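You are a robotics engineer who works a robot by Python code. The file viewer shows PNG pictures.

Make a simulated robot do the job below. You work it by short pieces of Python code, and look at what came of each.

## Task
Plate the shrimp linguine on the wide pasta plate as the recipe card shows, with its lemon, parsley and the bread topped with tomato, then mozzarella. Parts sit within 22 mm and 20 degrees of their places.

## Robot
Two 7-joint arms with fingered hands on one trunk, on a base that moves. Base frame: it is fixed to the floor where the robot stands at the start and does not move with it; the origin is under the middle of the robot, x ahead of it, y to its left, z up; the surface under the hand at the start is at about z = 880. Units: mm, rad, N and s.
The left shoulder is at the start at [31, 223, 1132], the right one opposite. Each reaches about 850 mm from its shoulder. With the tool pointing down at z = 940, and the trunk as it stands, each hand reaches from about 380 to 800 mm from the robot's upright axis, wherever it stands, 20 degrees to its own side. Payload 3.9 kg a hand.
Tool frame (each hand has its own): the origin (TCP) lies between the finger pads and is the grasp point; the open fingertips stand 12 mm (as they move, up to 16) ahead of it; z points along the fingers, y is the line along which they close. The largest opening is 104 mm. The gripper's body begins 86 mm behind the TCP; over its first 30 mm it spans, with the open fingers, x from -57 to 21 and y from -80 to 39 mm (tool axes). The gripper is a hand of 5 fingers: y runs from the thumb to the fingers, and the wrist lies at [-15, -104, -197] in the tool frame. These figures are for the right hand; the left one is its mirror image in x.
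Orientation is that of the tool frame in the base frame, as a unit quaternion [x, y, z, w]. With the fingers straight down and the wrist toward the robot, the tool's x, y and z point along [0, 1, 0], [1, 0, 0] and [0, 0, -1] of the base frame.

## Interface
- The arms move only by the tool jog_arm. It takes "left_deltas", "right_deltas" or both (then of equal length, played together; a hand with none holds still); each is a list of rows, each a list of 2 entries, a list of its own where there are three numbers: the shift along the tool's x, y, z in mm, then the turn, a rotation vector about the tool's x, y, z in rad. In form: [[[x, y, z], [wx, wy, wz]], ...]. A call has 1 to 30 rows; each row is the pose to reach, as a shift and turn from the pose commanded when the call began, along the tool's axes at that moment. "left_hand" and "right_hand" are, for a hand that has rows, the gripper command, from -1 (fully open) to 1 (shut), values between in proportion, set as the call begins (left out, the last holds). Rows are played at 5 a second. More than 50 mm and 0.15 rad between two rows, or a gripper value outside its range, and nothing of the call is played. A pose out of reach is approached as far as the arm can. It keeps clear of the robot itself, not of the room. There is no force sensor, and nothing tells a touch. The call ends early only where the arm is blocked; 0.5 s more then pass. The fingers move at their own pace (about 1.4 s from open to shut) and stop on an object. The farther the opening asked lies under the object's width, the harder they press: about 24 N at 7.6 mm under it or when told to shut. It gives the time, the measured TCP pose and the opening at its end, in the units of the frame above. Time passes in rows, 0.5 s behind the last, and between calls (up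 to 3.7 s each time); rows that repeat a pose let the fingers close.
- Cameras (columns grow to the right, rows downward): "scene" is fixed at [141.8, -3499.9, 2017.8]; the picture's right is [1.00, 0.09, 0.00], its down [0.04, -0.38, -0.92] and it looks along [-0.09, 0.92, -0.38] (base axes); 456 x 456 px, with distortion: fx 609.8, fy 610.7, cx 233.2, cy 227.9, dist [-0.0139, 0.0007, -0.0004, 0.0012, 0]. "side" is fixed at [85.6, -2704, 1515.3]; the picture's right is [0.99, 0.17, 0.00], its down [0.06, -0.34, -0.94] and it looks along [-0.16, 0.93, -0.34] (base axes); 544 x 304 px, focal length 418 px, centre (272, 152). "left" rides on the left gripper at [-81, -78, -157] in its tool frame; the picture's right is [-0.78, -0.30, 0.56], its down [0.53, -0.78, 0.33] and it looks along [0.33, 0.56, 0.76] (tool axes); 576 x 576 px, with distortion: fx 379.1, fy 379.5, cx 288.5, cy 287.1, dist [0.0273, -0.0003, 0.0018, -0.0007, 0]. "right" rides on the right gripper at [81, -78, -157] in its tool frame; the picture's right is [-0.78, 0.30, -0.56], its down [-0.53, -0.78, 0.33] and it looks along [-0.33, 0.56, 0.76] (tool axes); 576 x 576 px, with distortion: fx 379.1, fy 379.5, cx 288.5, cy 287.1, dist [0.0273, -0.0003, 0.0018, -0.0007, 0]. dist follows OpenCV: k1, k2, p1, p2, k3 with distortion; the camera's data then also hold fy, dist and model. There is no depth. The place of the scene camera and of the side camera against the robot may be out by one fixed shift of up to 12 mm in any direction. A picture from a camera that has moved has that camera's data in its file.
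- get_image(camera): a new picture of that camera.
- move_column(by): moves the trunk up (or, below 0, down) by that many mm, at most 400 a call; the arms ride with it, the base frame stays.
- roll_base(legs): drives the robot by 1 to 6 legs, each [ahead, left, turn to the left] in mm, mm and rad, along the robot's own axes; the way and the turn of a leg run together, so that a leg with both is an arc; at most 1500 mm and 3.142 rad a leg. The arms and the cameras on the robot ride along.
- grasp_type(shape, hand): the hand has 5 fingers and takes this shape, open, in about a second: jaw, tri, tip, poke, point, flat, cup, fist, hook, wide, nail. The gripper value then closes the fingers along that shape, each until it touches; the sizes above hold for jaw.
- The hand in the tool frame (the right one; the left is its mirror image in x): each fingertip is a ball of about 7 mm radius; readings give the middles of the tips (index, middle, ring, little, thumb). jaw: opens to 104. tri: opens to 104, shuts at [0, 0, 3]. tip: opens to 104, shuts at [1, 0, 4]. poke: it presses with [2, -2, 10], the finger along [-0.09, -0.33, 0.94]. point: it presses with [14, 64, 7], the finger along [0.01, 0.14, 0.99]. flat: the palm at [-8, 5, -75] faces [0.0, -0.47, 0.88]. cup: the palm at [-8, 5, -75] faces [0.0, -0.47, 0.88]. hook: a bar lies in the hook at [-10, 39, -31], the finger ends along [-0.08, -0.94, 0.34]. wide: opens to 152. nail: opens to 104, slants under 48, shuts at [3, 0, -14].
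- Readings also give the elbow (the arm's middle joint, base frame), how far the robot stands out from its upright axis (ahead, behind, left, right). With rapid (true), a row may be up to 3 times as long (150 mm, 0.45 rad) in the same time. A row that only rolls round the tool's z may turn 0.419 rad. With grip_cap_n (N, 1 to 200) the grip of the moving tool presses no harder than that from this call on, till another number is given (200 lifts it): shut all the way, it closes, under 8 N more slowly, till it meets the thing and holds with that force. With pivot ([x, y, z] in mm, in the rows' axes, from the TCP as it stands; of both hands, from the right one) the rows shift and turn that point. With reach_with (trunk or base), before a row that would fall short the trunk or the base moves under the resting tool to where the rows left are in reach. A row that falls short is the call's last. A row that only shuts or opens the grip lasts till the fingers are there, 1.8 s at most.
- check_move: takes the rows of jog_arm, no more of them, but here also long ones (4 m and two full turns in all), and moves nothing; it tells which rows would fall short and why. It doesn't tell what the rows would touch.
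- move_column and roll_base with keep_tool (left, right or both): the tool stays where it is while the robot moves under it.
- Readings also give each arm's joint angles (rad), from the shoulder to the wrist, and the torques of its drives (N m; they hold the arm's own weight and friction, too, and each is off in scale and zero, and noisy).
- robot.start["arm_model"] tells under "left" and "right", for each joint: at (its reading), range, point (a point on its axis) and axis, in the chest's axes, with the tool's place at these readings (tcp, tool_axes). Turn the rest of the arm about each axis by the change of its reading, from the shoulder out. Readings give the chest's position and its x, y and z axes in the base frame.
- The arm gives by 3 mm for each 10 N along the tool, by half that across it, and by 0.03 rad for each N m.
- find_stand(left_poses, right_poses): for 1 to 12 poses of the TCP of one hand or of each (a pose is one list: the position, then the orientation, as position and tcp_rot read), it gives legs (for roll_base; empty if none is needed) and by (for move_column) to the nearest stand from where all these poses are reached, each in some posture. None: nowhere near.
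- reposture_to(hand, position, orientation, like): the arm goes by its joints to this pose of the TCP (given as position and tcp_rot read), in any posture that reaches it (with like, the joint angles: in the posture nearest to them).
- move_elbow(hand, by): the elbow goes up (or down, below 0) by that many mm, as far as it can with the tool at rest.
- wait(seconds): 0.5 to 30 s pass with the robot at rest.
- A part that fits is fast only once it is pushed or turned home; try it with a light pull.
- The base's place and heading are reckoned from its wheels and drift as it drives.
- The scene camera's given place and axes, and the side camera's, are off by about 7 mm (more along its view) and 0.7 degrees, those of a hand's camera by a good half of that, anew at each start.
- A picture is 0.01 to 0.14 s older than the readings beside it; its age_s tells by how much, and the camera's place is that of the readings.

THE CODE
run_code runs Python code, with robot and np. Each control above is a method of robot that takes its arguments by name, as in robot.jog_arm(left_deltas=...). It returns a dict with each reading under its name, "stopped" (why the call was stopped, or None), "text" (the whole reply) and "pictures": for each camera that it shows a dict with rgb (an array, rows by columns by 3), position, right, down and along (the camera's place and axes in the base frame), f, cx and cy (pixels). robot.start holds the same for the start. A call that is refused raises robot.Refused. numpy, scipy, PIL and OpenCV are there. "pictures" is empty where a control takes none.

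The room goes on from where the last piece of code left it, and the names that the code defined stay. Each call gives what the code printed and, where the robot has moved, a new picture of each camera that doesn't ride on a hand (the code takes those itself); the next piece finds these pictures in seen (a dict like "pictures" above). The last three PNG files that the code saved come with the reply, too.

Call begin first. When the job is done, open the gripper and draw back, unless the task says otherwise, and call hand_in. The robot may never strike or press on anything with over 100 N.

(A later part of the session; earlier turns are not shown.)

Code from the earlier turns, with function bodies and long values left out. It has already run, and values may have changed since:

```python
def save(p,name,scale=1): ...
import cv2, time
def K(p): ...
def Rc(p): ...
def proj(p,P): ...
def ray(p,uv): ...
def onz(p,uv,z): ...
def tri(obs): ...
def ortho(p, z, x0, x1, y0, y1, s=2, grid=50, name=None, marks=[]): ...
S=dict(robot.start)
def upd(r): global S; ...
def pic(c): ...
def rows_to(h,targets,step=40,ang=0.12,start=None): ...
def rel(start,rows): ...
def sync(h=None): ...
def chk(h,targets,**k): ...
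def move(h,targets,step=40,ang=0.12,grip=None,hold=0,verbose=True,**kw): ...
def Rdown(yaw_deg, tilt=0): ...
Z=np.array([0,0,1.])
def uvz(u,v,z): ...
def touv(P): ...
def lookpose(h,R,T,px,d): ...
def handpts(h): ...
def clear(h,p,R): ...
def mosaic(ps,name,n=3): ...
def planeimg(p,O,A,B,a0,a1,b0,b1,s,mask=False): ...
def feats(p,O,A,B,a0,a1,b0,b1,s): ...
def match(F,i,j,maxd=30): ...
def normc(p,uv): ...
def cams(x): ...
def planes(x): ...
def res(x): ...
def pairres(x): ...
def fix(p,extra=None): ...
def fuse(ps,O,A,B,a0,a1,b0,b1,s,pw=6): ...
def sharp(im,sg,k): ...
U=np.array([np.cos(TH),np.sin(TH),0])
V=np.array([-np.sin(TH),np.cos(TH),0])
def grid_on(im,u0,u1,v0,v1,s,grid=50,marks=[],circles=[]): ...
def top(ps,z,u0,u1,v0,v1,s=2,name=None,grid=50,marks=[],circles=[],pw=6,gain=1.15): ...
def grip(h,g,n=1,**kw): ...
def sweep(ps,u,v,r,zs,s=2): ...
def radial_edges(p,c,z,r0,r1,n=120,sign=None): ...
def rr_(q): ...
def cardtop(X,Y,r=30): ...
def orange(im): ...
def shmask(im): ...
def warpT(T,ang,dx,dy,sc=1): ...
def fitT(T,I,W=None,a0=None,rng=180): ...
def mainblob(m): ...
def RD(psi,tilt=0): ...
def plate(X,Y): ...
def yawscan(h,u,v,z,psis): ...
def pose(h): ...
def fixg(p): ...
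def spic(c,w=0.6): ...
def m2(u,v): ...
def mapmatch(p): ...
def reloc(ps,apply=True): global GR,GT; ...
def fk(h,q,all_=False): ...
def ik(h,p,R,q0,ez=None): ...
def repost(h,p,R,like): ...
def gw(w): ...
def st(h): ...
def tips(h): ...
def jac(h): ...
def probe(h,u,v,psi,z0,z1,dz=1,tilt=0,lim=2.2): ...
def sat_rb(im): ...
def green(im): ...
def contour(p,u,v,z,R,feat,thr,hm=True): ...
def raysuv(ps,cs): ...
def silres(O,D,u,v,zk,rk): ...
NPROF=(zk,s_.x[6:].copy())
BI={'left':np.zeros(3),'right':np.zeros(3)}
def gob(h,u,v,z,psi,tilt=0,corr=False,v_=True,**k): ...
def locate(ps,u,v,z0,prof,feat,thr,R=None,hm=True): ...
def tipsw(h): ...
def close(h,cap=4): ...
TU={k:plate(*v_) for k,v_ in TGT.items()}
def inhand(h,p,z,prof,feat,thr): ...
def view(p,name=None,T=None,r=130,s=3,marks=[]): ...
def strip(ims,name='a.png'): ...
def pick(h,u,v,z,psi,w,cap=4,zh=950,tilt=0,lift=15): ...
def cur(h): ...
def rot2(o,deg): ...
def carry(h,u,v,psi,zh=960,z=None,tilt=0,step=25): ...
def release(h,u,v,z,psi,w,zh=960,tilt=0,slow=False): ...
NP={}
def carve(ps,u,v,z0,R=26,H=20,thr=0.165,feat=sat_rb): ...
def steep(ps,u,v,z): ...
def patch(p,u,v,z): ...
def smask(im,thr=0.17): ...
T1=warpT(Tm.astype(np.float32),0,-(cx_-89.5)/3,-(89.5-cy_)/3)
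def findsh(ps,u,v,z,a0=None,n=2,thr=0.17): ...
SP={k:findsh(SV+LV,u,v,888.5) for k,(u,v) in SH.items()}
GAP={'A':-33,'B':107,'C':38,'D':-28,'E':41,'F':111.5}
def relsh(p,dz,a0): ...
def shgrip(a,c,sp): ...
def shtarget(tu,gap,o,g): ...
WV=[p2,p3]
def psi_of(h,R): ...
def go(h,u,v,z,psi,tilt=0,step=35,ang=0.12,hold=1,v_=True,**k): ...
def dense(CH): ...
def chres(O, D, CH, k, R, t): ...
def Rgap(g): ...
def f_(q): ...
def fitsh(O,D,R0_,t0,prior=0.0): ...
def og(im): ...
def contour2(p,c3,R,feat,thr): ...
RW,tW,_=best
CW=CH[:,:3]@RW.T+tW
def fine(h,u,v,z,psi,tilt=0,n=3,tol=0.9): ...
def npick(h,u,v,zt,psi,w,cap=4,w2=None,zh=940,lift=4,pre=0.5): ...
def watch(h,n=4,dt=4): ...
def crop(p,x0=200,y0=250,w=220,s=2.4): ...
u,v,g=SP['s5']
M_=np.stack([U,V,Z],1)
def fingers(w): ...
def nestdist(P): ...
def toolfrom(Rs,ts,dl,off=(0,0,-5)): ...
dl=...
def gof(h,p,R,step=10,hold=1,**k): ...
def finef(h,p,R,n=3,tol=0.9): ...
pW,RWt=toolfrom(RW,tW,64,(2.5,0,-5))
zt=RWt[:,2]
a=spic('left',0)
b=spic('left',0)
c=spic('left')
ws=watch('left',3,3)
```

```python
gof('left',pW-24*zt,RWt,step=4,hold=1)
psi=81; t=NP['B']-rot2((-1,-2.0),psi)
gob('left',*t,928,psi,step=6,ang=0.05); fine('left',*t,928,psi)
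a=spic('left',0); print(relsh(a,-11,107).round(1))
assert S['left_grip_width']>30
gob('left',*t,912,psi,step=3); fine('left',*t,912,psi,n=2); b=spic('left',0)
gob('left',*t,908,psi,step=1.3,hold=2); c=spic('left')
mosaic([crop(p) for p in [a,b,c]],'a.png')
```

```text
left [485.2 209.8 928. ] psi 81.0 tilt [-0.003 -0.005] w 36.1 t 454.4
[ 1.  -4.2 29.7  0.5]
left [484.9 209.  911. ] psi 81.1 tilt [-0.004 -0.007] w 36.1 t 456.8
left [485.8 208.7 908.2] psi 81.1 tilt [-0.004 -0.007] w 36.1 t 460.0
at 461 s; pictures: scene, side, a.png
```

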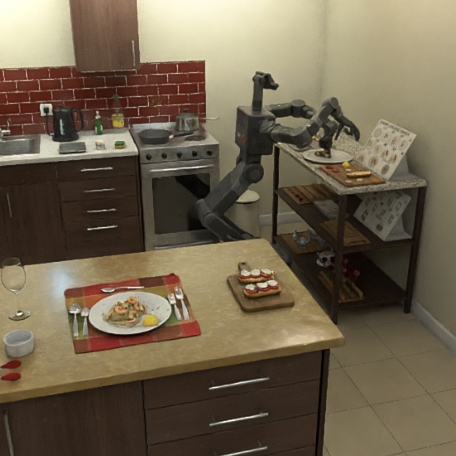

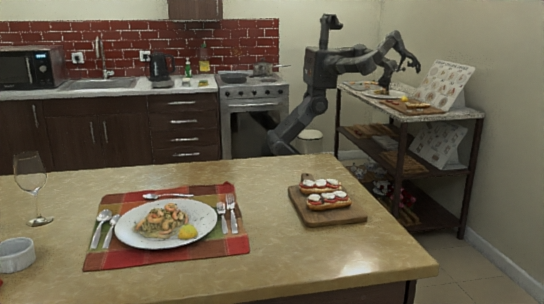

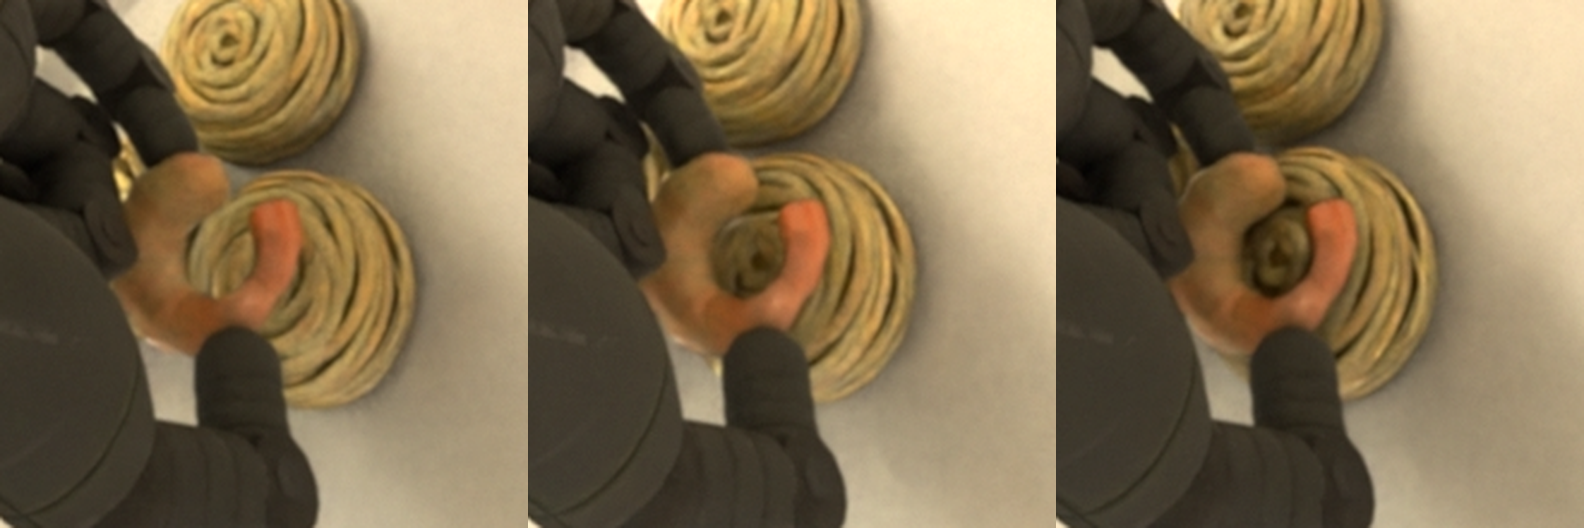

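```python
gob('left',*t,906.3,psi,step=1,hold=2); a=spic('left')
def nrelease(h,u,v,z,psi,w1=47,w2=53,zh=965):
    grip(h,gw(w1),3); st(h); b=spic(h,0)
    gob(h,u,v,z+3.5,psi,step=1.5,hold=2,grip=gw(w2),v_=False)
    gob(h,u,v,z+22,psi,step=4,hold=0,v_=False);gob(h,u,v,zh,psi,step=12,v_=False)
    return b,spic(h)
b,c=nrelease('left',*t,906.3,psi)
mosaic([crop(a),crop(b),view(c,None,uvz(*t,915),r=110,s=2.4)],'a.png')
```

```text
left [484.2 209.2 906.8] psi 81.1 tilt [-0.002 -0.008] w 36.7 t 463.6
left [484.2 209.2 906.3] psi 81.1 tilt [-0.004 -0.007] w 46.0 t 466.1
at 471 s; pictures: scene, side, a.png
```

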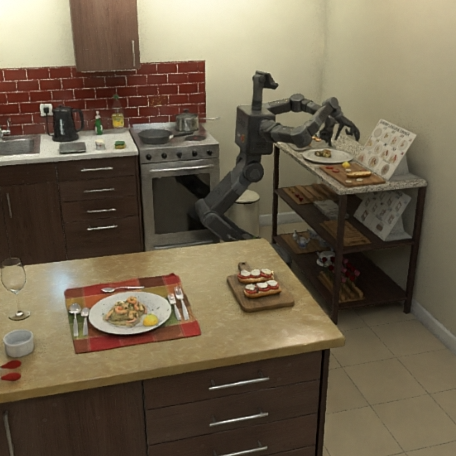

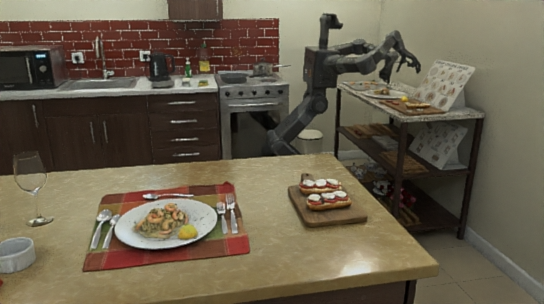

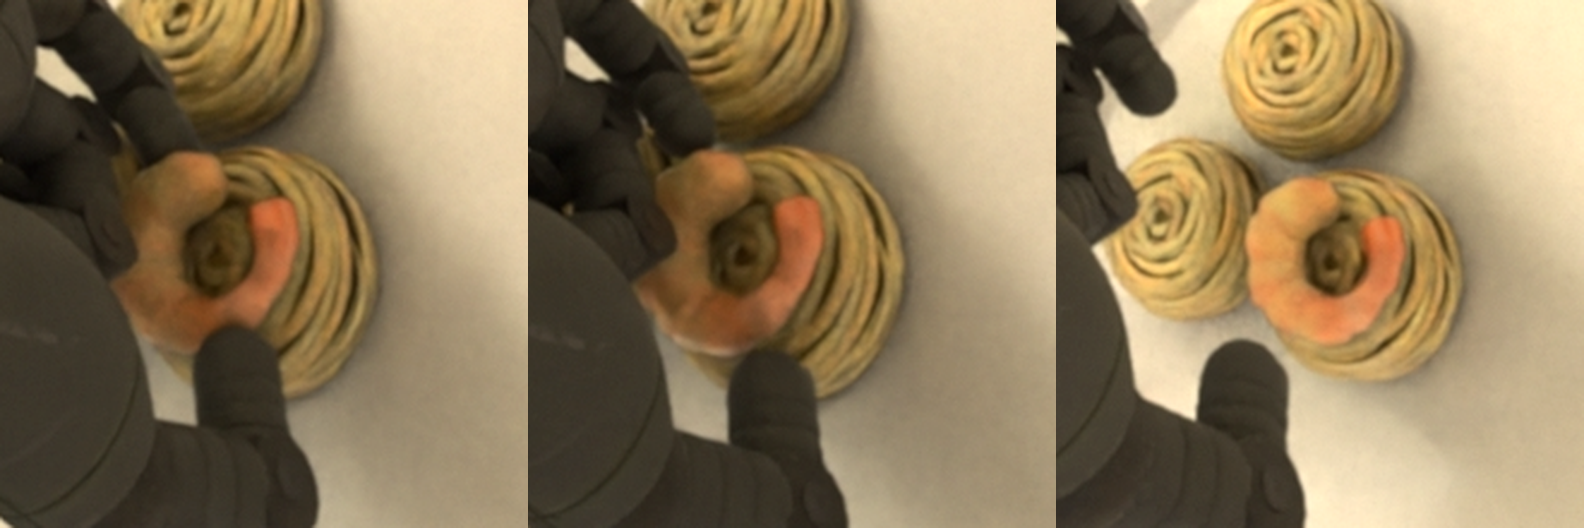

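```python
def omask(im,thr=0.103): 
    m=np.clip((cv2.GaussianBlur(og(im),(0,0),2)-thr)/0.03+0.5,0,1).astype(np.float32); return m
def findsh2(ps,u,v,z,a0,n=2):
    out=[]
    for ang_,p in steep(ps,u,v,z)[:n]:
        q,sc_=fitT(T1,omask(patch(p,u,v,z)),a0=a0,rng=40); out.append((u+q[2],v-q[1],q[0],sc_,ang_))
    print(np.round(out,2).tolist()); return np.mean(out,0)[:3]
gob('left',490,260,1000,20,25); p=spic('left')
findsh2([p,c],*NP['B'],917.5,107)
u,v,g=SP['s5']; dl=75
gob('left',480,400,975,-10)
a,b,c=npick('left',u,v,877.7,g+dl-90,52,cap=4,w2=47,lift=5)
ws=watch('left',1,3)
mosaic([crop(x_) for x_ in [a,b,c]+ws]+[top(p,917.5,420,552,170,302,4,marks=list(NP.values()))],'a.png')
```

```text
left [489.7 260.1 999.4] psi 20.0 tilt [-0.395 -0.15 ] w 52.9 t 475.0
Traceback (most recent call last):
  File "code53", line 10, in <module>
    findsh2([p,c],*NP['B'],917.5,107)
    ~~~~~~~^^^^^^^^^^^^^^^^^^^^^^^^^^
  File "code53", line 7, in findsh2
    q,sc_=fitT(T1,omask(patch(p,u,v,z)),a0=a0,rng=40); out.append((u+q[2],v-q[1],q[0],sc_,ang_))
          ~~~~^^^^^^^^^^^^^^^^^^^^^^^^^^^^^^^^^^^^^^^
  File "code17", line 13, in fitT
    angs=np.arange(c0-rng,c0+rng,10); cs=[cost((a,0,0)) for a in angs]
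                                          ~~~~^^^^^^^^^
  File "code17", line 10, in cost
    A=warpT(T,*q); a=(A-np.average(A,weights=W)); b=I-np.average(I,weights=W)
                        ~~~~~~~~~~^^^^^^^^^^^^^
TypeError: Axis must be specified when shapes of a and weights differ.
at 476 s; pictures: scene, side
```

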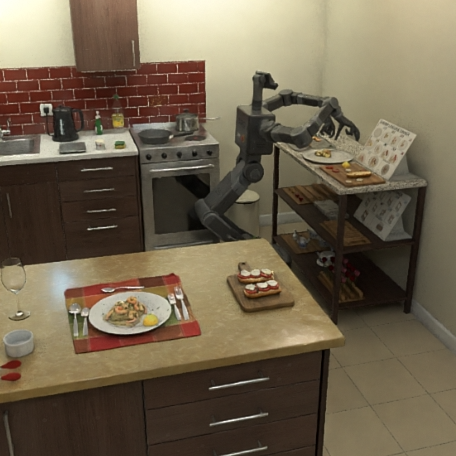

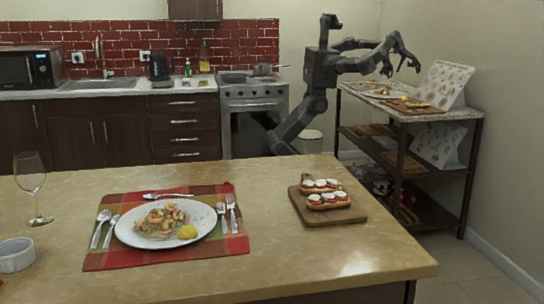

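```python
_pi=planeimg
def planeimg(p,O,A,B,a0,a1,b0,b1,s,mask=False): return _pi(p,O,A,B,a0,a1+1e-6,b0-1e-6,b1,s,mask)
findsh2([p,c],*NP['B'],917.5,107)
u,v,g=SP['s5']; dl=75
gob('left',480,400,975,-10)
a,b,c=npick('left',u,v,877.7,g+dl-90,52,cap=4,w2=47,lift=5)
ws=watch('left',1,3)
mosaic([crop(x_) for x_ in [a,b,c]+ws]+[top(p,917.5,420,552,170,302,4,marks=list(NP.values()))],'a.png')
```

```text
[[486.28, 209.49, 108.07, 0.87, 8.2]]
left [480.9 400.8 974.9] psi -9.5 tilt [-0.002 -0.001] w 52.9 t 480.4
left [469.  497.2 881.7] psi -42.9 tilt [-0.004 -0.001] w 52.6 t 489.4
left [470.5 500.6 878.2] psi -42.9 tilt [-0.004 -0.001] w 43.3 t 492.5
w 39.5 493.3
w 37.5 493.7
[[-1.5, 26.8, -14.3], [9.9, -3.8, -55.4], [24.8, -5.7, -62.2], [37.0, -7.6, -68.3], [-0.9, -26.8, -14.8]]
left [470.6 500.6 878.2] psi -42.9 tilt [-0.004 -0.001] w 37.5 t 493.7
left [470.4 500.9 882.4] psi -43.1 tilt [-0.004  0.001] w 37.2 t 494.8
499.1 37.2 [-1.5, 26.8, -14.3] [-1.4, -27.1, -15.2]
at 499 s; pictures: scene, side, a.png
```

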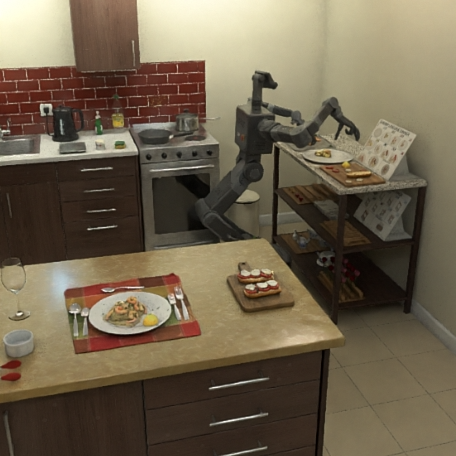

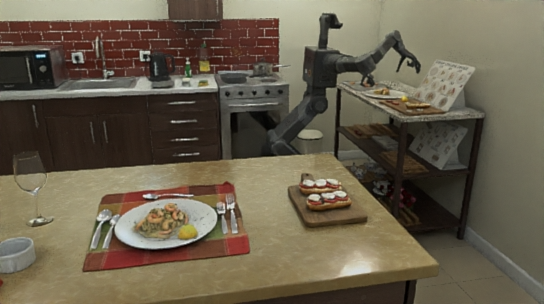

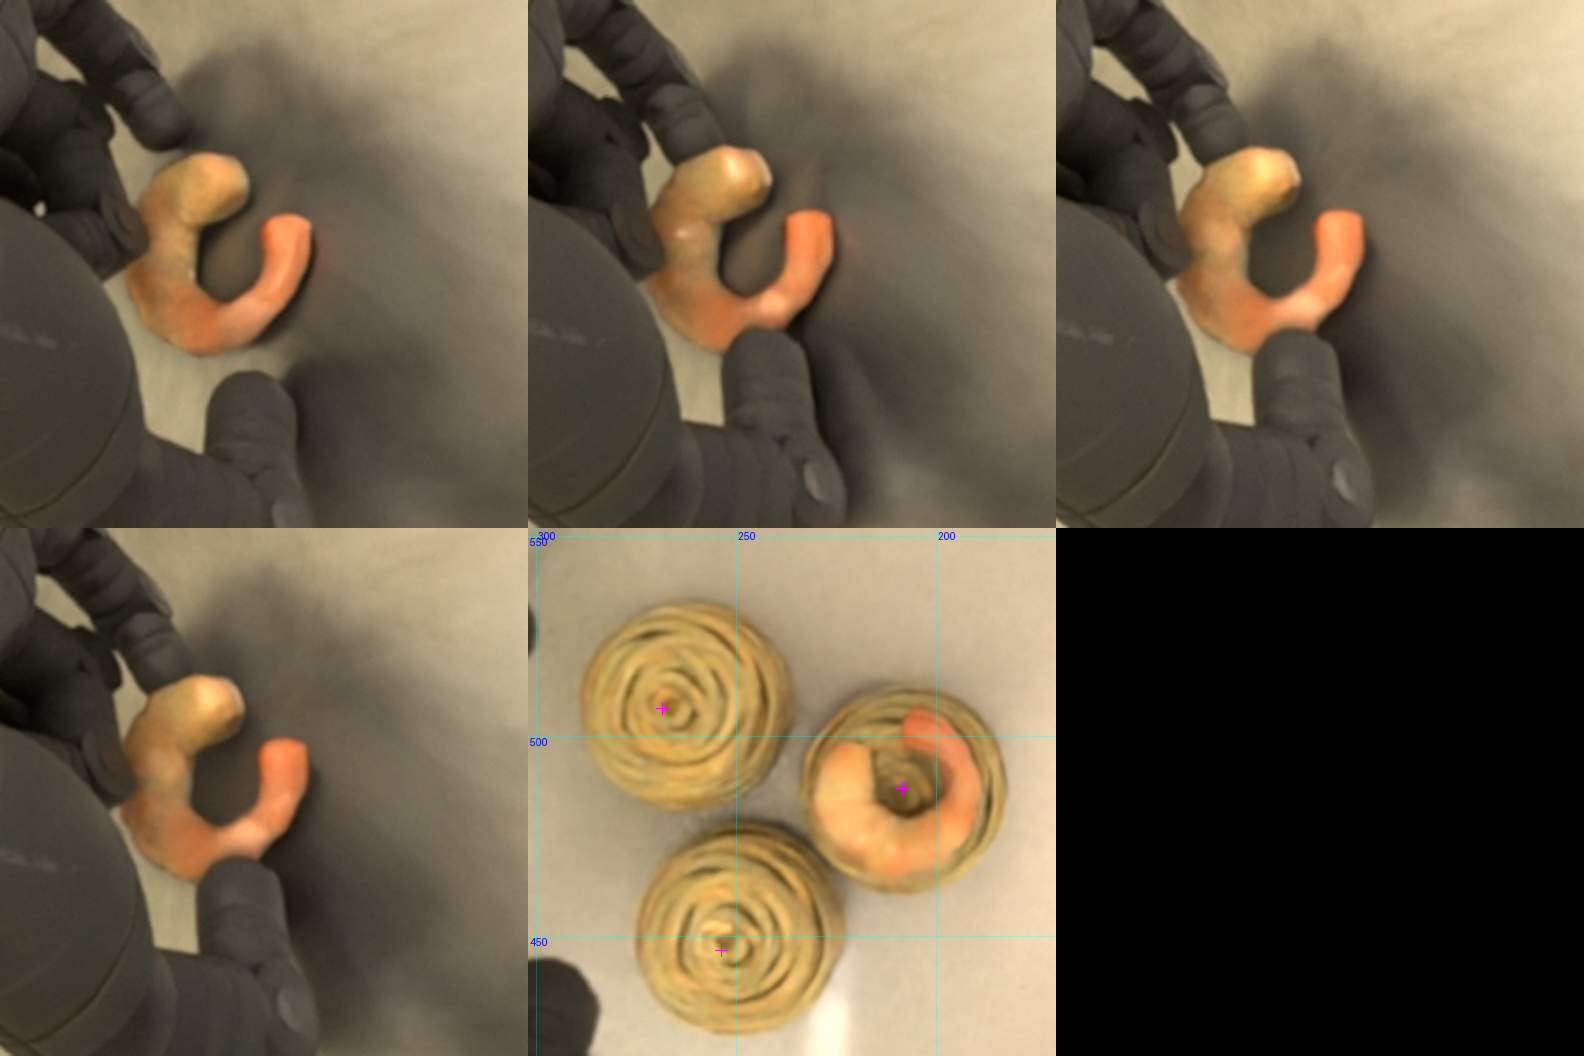

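```python
def held(h,wmin): 
    if S[h+'_grip_width']<wmin: raise RuntimeError('lost it: width %s'%S[h+'_grip_width'])
def ncarry(h,u,v,psi,z,zh=938,wmin=30,step=22):
    u0,v0,z0,p0=cur(h)
    gob(h,u0,v0,zh,p0,step=8,hold=0,v_=False); held(h,wmin)
    gob(h,u,v,zh,psi,step=step,ang=0.08,v_=False); held(h,wmin)
    gob(h,u,v,z+6,psi,step=6,v_=False); held(h,wmin); fine(h,u,v,z+6,psi,n=2); held(h,wmin); st(h)
    return spic(h,0)
def nplace(h,u,v,psi,z,w1=47,w2=53,zh=965):
    gob(h,u,v,z,psi,step=1.3,hold=2); a=spic(h,0.5)
    b,c=nrelease(h,u,v,z,psi,w1,w2,zh); return a,b,c
psi=GAP['A']+74-90; t=NP['A']-rot2((0,-1.0),psi)
a0=ncarry('left',*t,psi,906.8)
a,b,c=nplace('left',*t,psi,906.8)
mosaic([crop(a0),crop(a),crop(b),view(c,None,uvz(*t,915),r=110,s=2.4)],'a.png',2)
```

```text
left [507.9 269.1 912.7] psi -49.0 tilt [0. 0.] w 37.0 t 510.3
left [508.7 269.  907.7] psi -49.0 tilt [0. 0.] w 37.1 t 511.9
left [508.2 270.1 904.8] psi -49.0 tilt [0. 0.] w 47.0 t 514.3
at 519 s; pictures: scene, side, a.png
```

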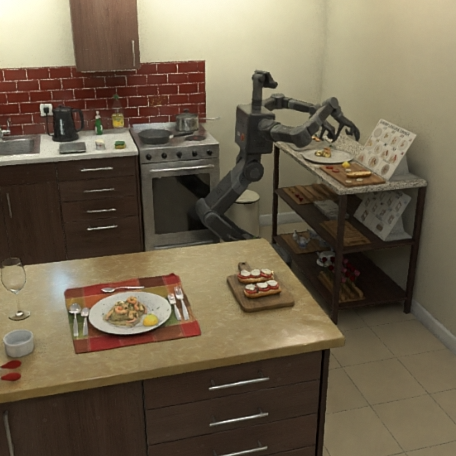

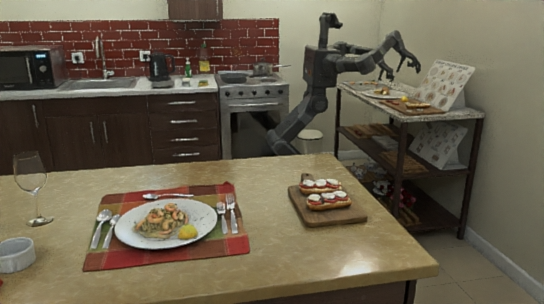

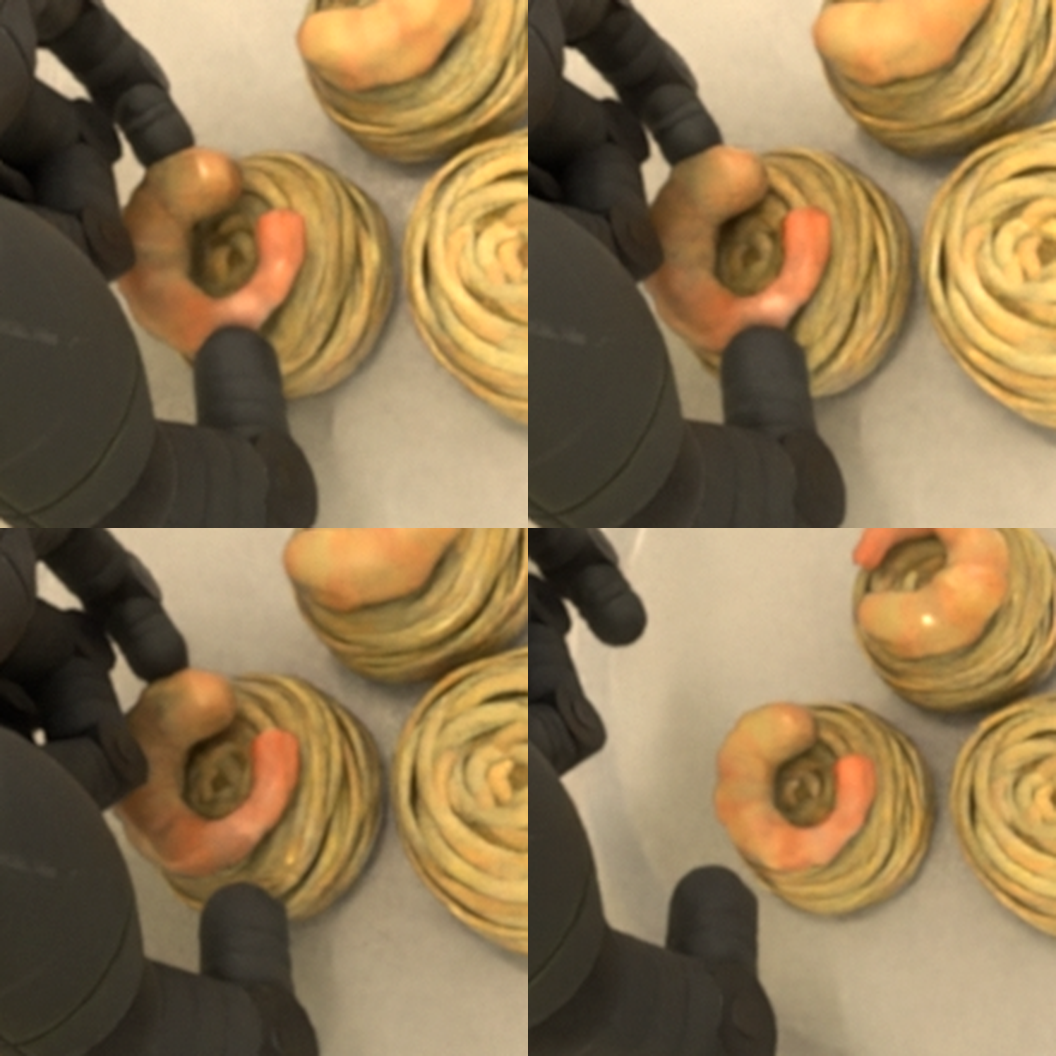

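```python
u,v,g=SP['s4']; dl=97
gob('left',450,450,975,10)
a,b,c=npick('left',u,v,877.7,g+dl-90,52,cap=4,w2=47,lift=5)
ws=watch('left',3,4)
mosaic([crop(x_) for x_ in [a,b,c]+ws],'a.png')
```

```text
left [450.5 450.4 975.1] psi 10.0 tilt [-0.005 -0.004] w 52.8 t 523.8
left [410.7 673.2 882.5] psi 41.5 tilt [ 0.002 -0.008] w 52.5 t 533.6
left [413.3 672.3 877.3] psi 41.6 tilt [-0.001 -0.004] w 47.0 t 536.4
w 40.0 537.2
w 37.0 538.0
w 37.0 538.3
[[-2.3, 24.8, -14.3], [9.0, -4.4, -52.7], [25.6, -6.4, -60.6], [36.4, -6.5, -66.6], [-0.9, -27.3, -15.0]]
left [413.5 672.  877. ] psi 41.5 tilt [ 0.002 -0.008] w 37.0 t 538.3
left [413.8 672.6 881.4] psi 41.5 tilt [ 0.002 -0.008] w 36.4 t 539.3
544.5 36.4 [-2.3, 24.8, -14.3] [-0.9, -27.3, -15.0]
548.6 36.4 [-2.3, 24.8, -14.3] [-0.9, -27.3, -15.0]
552.8 36.4 [-2.3, 24.8, -14.3] [-0.9, -27.3, -15.0]
at 553 s; pictures: scene, side, a.png
```

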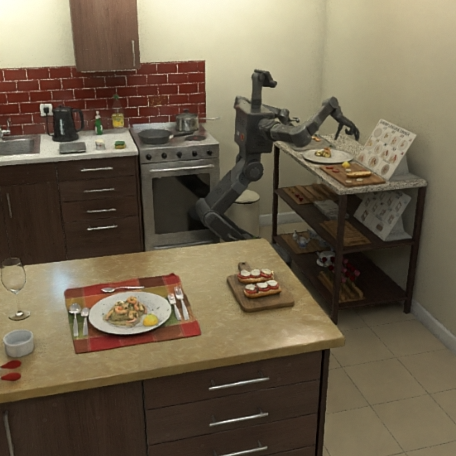

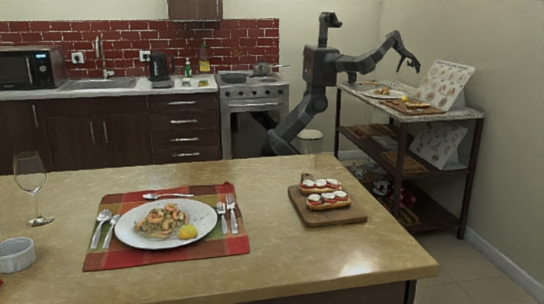

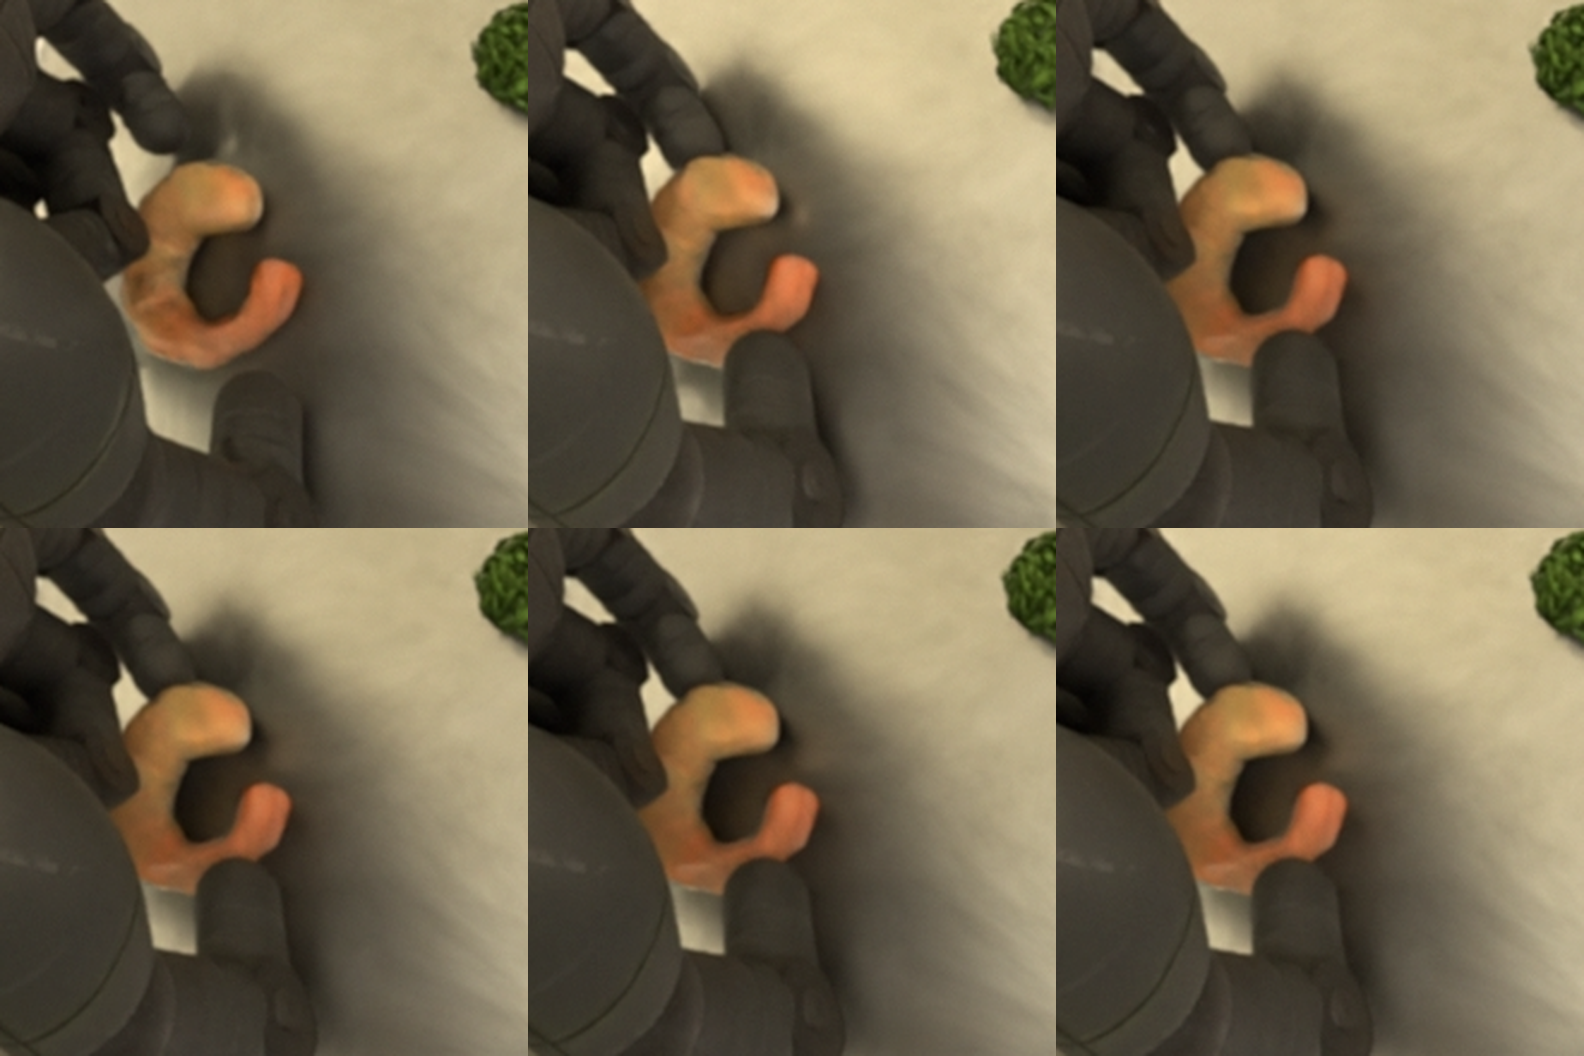

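```python
psi=GAP['C']+98-90; t=NP['C']+[0.5,-0.5]-rot2((-1,0),psi)
a0=ncarry('left',*t,psi,906.8)
a,b,c=nplace('left',*t,psi,906.8)
gob('left',490,290,1000,20,25); p=spic('left')
for k in 'ABC': print(k,GAP[k],TU[k]); findsh2([p],*NP[k],917.5,GAP[k])
mosaic([crop(a0),crop(a),crop(b),top(p,917.5,415,547,175,307,4,marks=[TU[k] for k in 'ABC'])],'a.png',2)
```

```text
left [448.4 253.  914.2] psi 46.2 tilt [-0.003  0.002] w 36.4 t 566.0
left [448.2 253.7 907.5] psi 46.2 tilt [-0.004  0.   ] w 36.4 t 567.6
left [448.4 253.8 907. ] psi 46.2 tilt [-0.003  0.002] w 46.7 t 570.0
left [489.7 290.4 998.7] psi 20.2 tilt [-0.397 -0.15 ] w 53.3 t 576.4
A -33 [510.8 266. ]
[[506.77, 268.05, -30.18, 0.88, 12.27]]
B 107 [488.9 205. ]
[[486.29, 209.83, 107.41, 0.88, 6.26]]
C 38 [448.2 253.8]
[[445.57, 254.46, 40.4, 0.87, 17.11]]
at 577 s; pictures: scene, side, a.png
```

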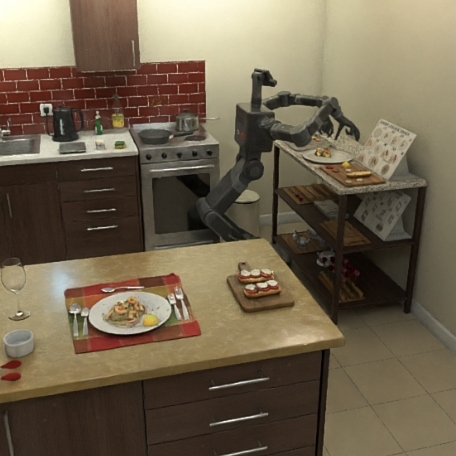

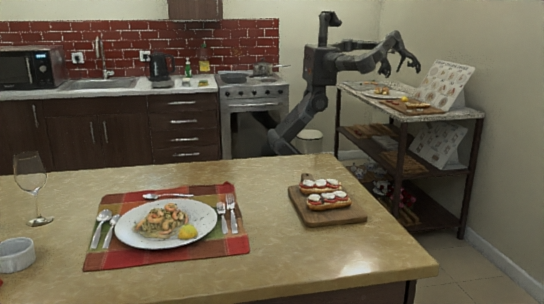

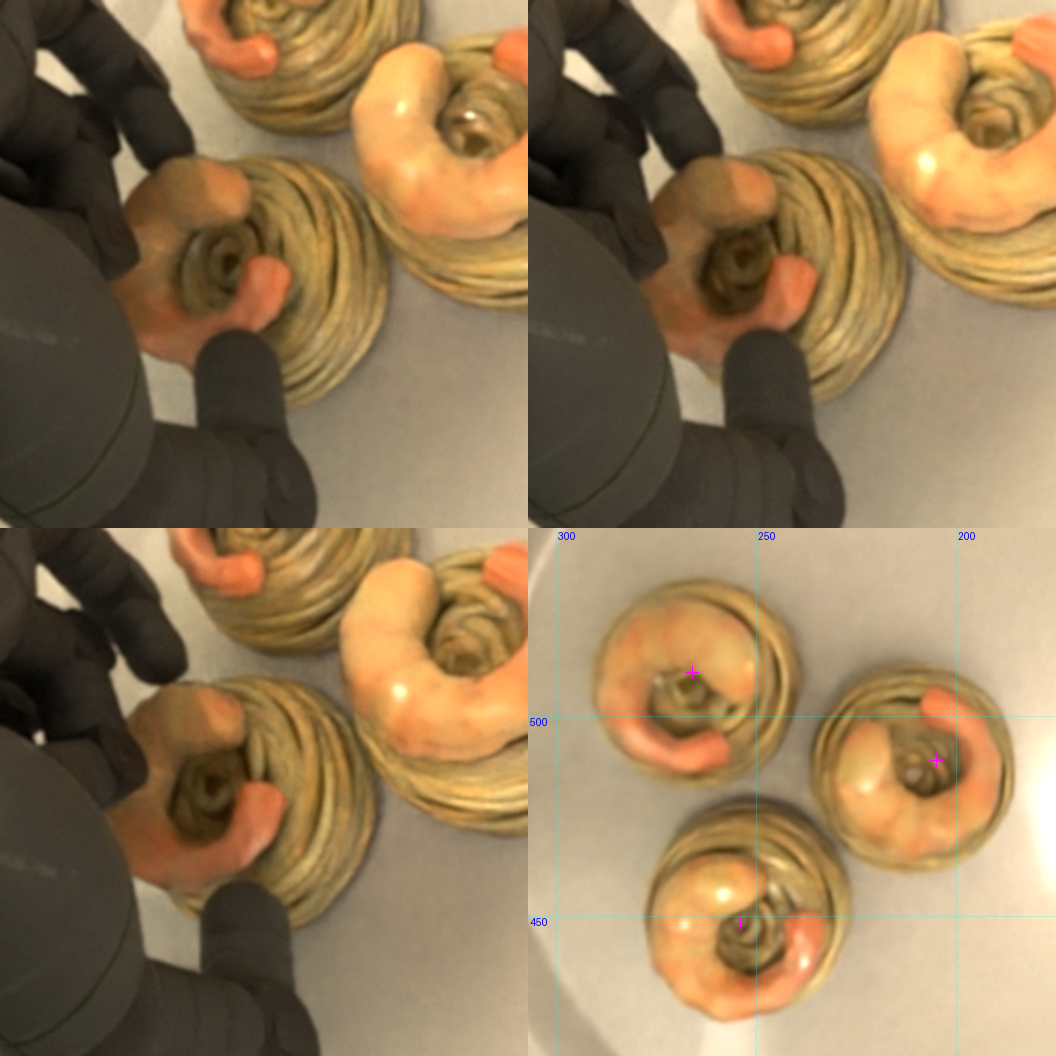

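```python
TU['D']=plate(-52.3,78.2);TU['E']=plate(8.1,-59.3);TU['F']=plate(-31.8,-92.5)
u,v,g=SP['s3']; dl=58
gob('left',500,450,975,-10)
a,b,c=npick('left',u,v,877.7,g+dl-90,52,cap=4,w2=47,lift=5)
ws=watch('left',3,3)
mosaic([crop(x_) for x_ in [a,b,c]+ws],'a.png')
```

```text
left [498.1 450.9 975.6] psi -10.0 tilt [-0.003 -0.002] w 53.3 t 581.0
left [521.  643.2 880.8] psi -26.2 tilt [-0.005 -0.004] w 51.4 t 590.7
left [519.9 643.1 879.1] psi -26.2 tilt [-0.005 -0.004] w 47.3 t 593.5
w 37.2 594.7
w 35.7 595.1
[[-2.4, 25.1, -14.2], [8.8, -3.3, -53.7], [25.0, -5.7, -61.4], [35.6, -6.7, -68.1], [-0.3, -26.0, -14.8]]
left [519.8 643.2 879.1] psi -26.2 tilt [-0.005 -0.004] w 35.7 t 595.1
left [520.1 643.8 881.8] psi -26.2 tilt [-0.005 -0.004] w 35.7 t 596.2
600.4 35.7 [-2.4, 25.1, -14.2] [-0.3, -26.0, -14.8]
603.5 35.7 [-2.4, 25.1, -14.2] [-1.8, -25.1, -14.6]
606.6 35.7 [-2.4, 25.1, -14.2] [-1.8, -25.1, -14.6]
at 607 s; pictures: scene, side, a.png
```

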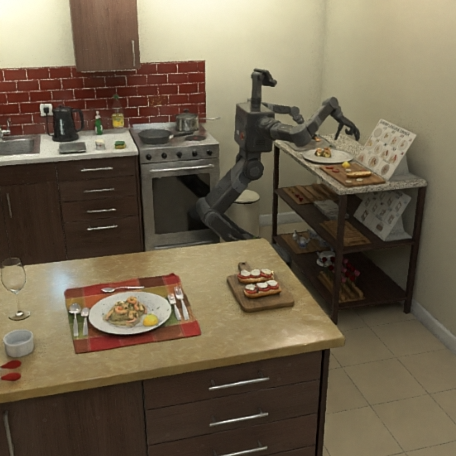

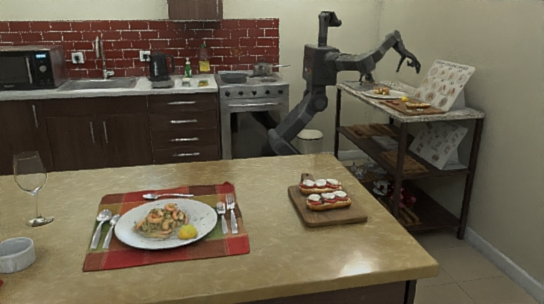

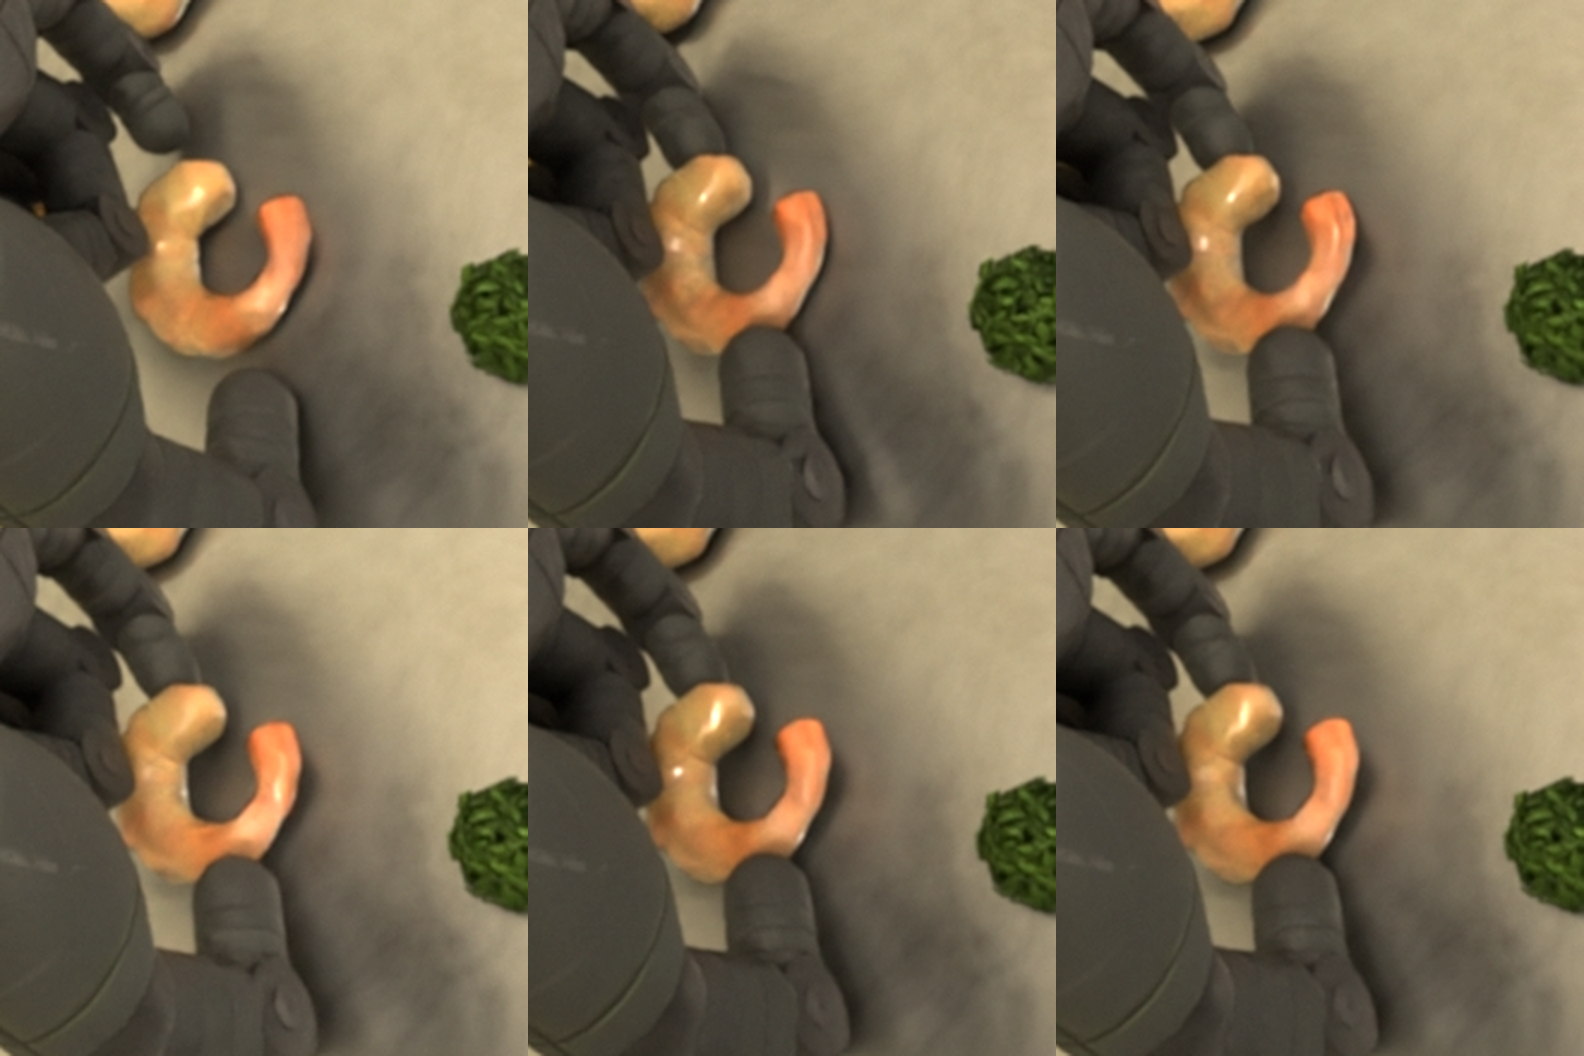

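```python
def drift(ps,feat=sat_rb,thr=0.2,box=(240,300,350,410)):
    x0,y0,x1,y1=box
    for p in ps:
        if p['cam']=='right': xa,xb=576-x1,576-x0
        else: xa,xb=x0,x1
        F=cv2.GaussianBlur(feat(p['rgb']),(0,0),0.8)[y0:y1,xa:xb]; m=mainblob(np.clip((F-thr)/0.04+.5,0,1).astype(np.float32)*(p['rgb'][y0:y1,xa:xb].max(2)>70))
        yy,xx=np.nonzero(m>0.5); print('drift',len(xx),xx.mean().round(1),yy.mean().round(1),xx.max(),yy.min())
gob('left',u,v,885,g+dl-90,step=2)
ws2=watch('left',3,4)
drift([b,c]+ws+ws2)
mosaic([crop(x_) for x_ in ws2],'a.png')
```

```text
left [519.9 644.5 885. ] psi -26.2 tilt [-0.005 -0.004] w 35.7 t 609.6
613.6 35.7 [-2.4, 25.1, -14.2] [-1.3, -25.9, -14.8]
617.8 35.4 [-2.4, 25.1, -14.2] [-2.1, -27.6, -14.1]
621.9 36.0 [-2.4, 25.1, -14.2] [-1.0, -25.9, -14.4]
drift 3204 42.8 56.0 84 14
drift 3246 42.8 55.7 85 14
drift 3380 43.4 56.7 85 15
drift 3284 43.6 56.5 85 14
drift 3326 43.3 56.2 85 14
drift 3310 43.0 56.2 84 14
drift 3382 44.0 56.9 86 15
drift 3316 42.6 56.2 84 15
at 622 s; pictures: scene, side, a.png
```

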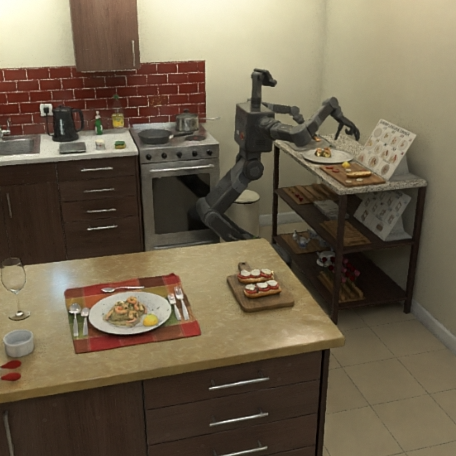

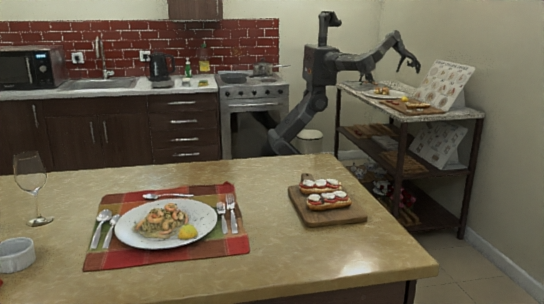

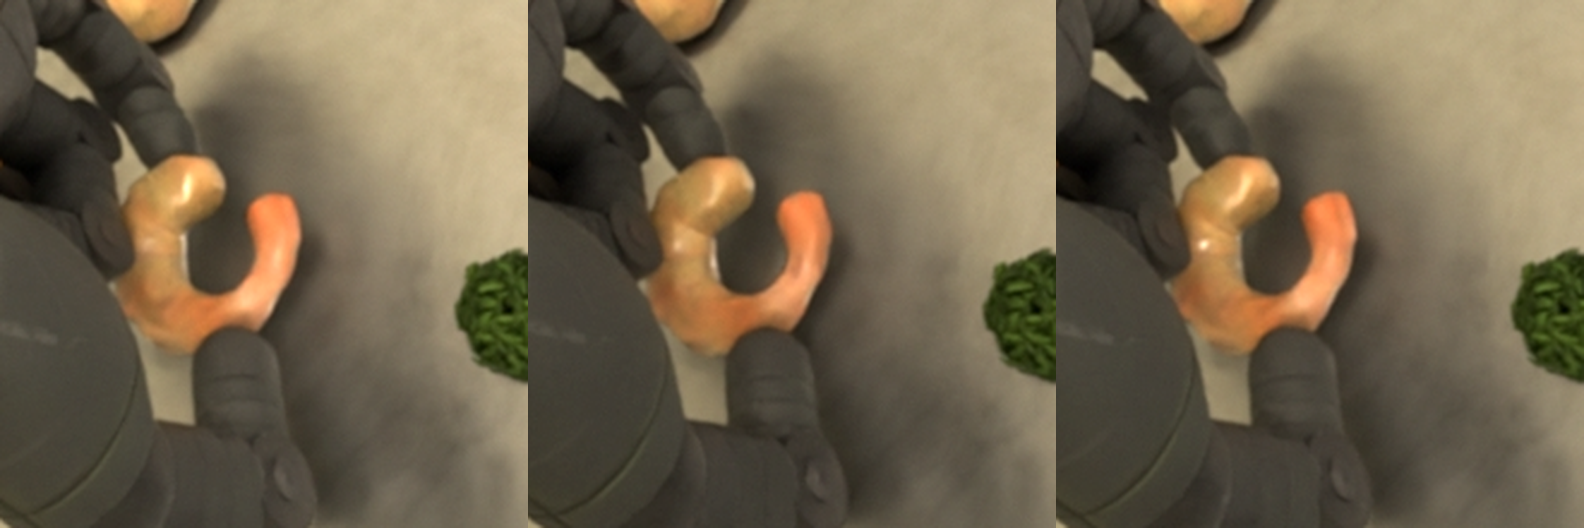

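```python
psi=GAP['D']+57-90; t=TU['D']+[0,0]-rot2((-0.5,-1),psi)
a0=ncarry('left',*t,psi,881.8)
a,b,c=nplace('left',*t,psi,881.8)
mosaic([crop(a0),crop(a),crop(b),view(c,None,uvz(*t,895),r=110,s=2.4)],'a.png',2)
findsh([c],*TU['D'],891.5,GAP['D'],thr=0.19); print(TU['D'])
```

```text
left [567.2 257.9 888.5] psi -60.8 tilt [ 0.002 -0.004] w 36.0 t 634.7
left [567.4 257.5 882.3] psi -60.8 tilt [ 0.002 -0.004] w 36.0 t 636.2
left [567.3 257.4 882.4] psi -60.8 tilt [ 0.002 -0.004] w 46.2 t 638.8
[[566.8, 256.45, -31.8, 0.97, 26.3]]
[566.9 257.1]
at 644 s; pictures: scene, side, a.png
```

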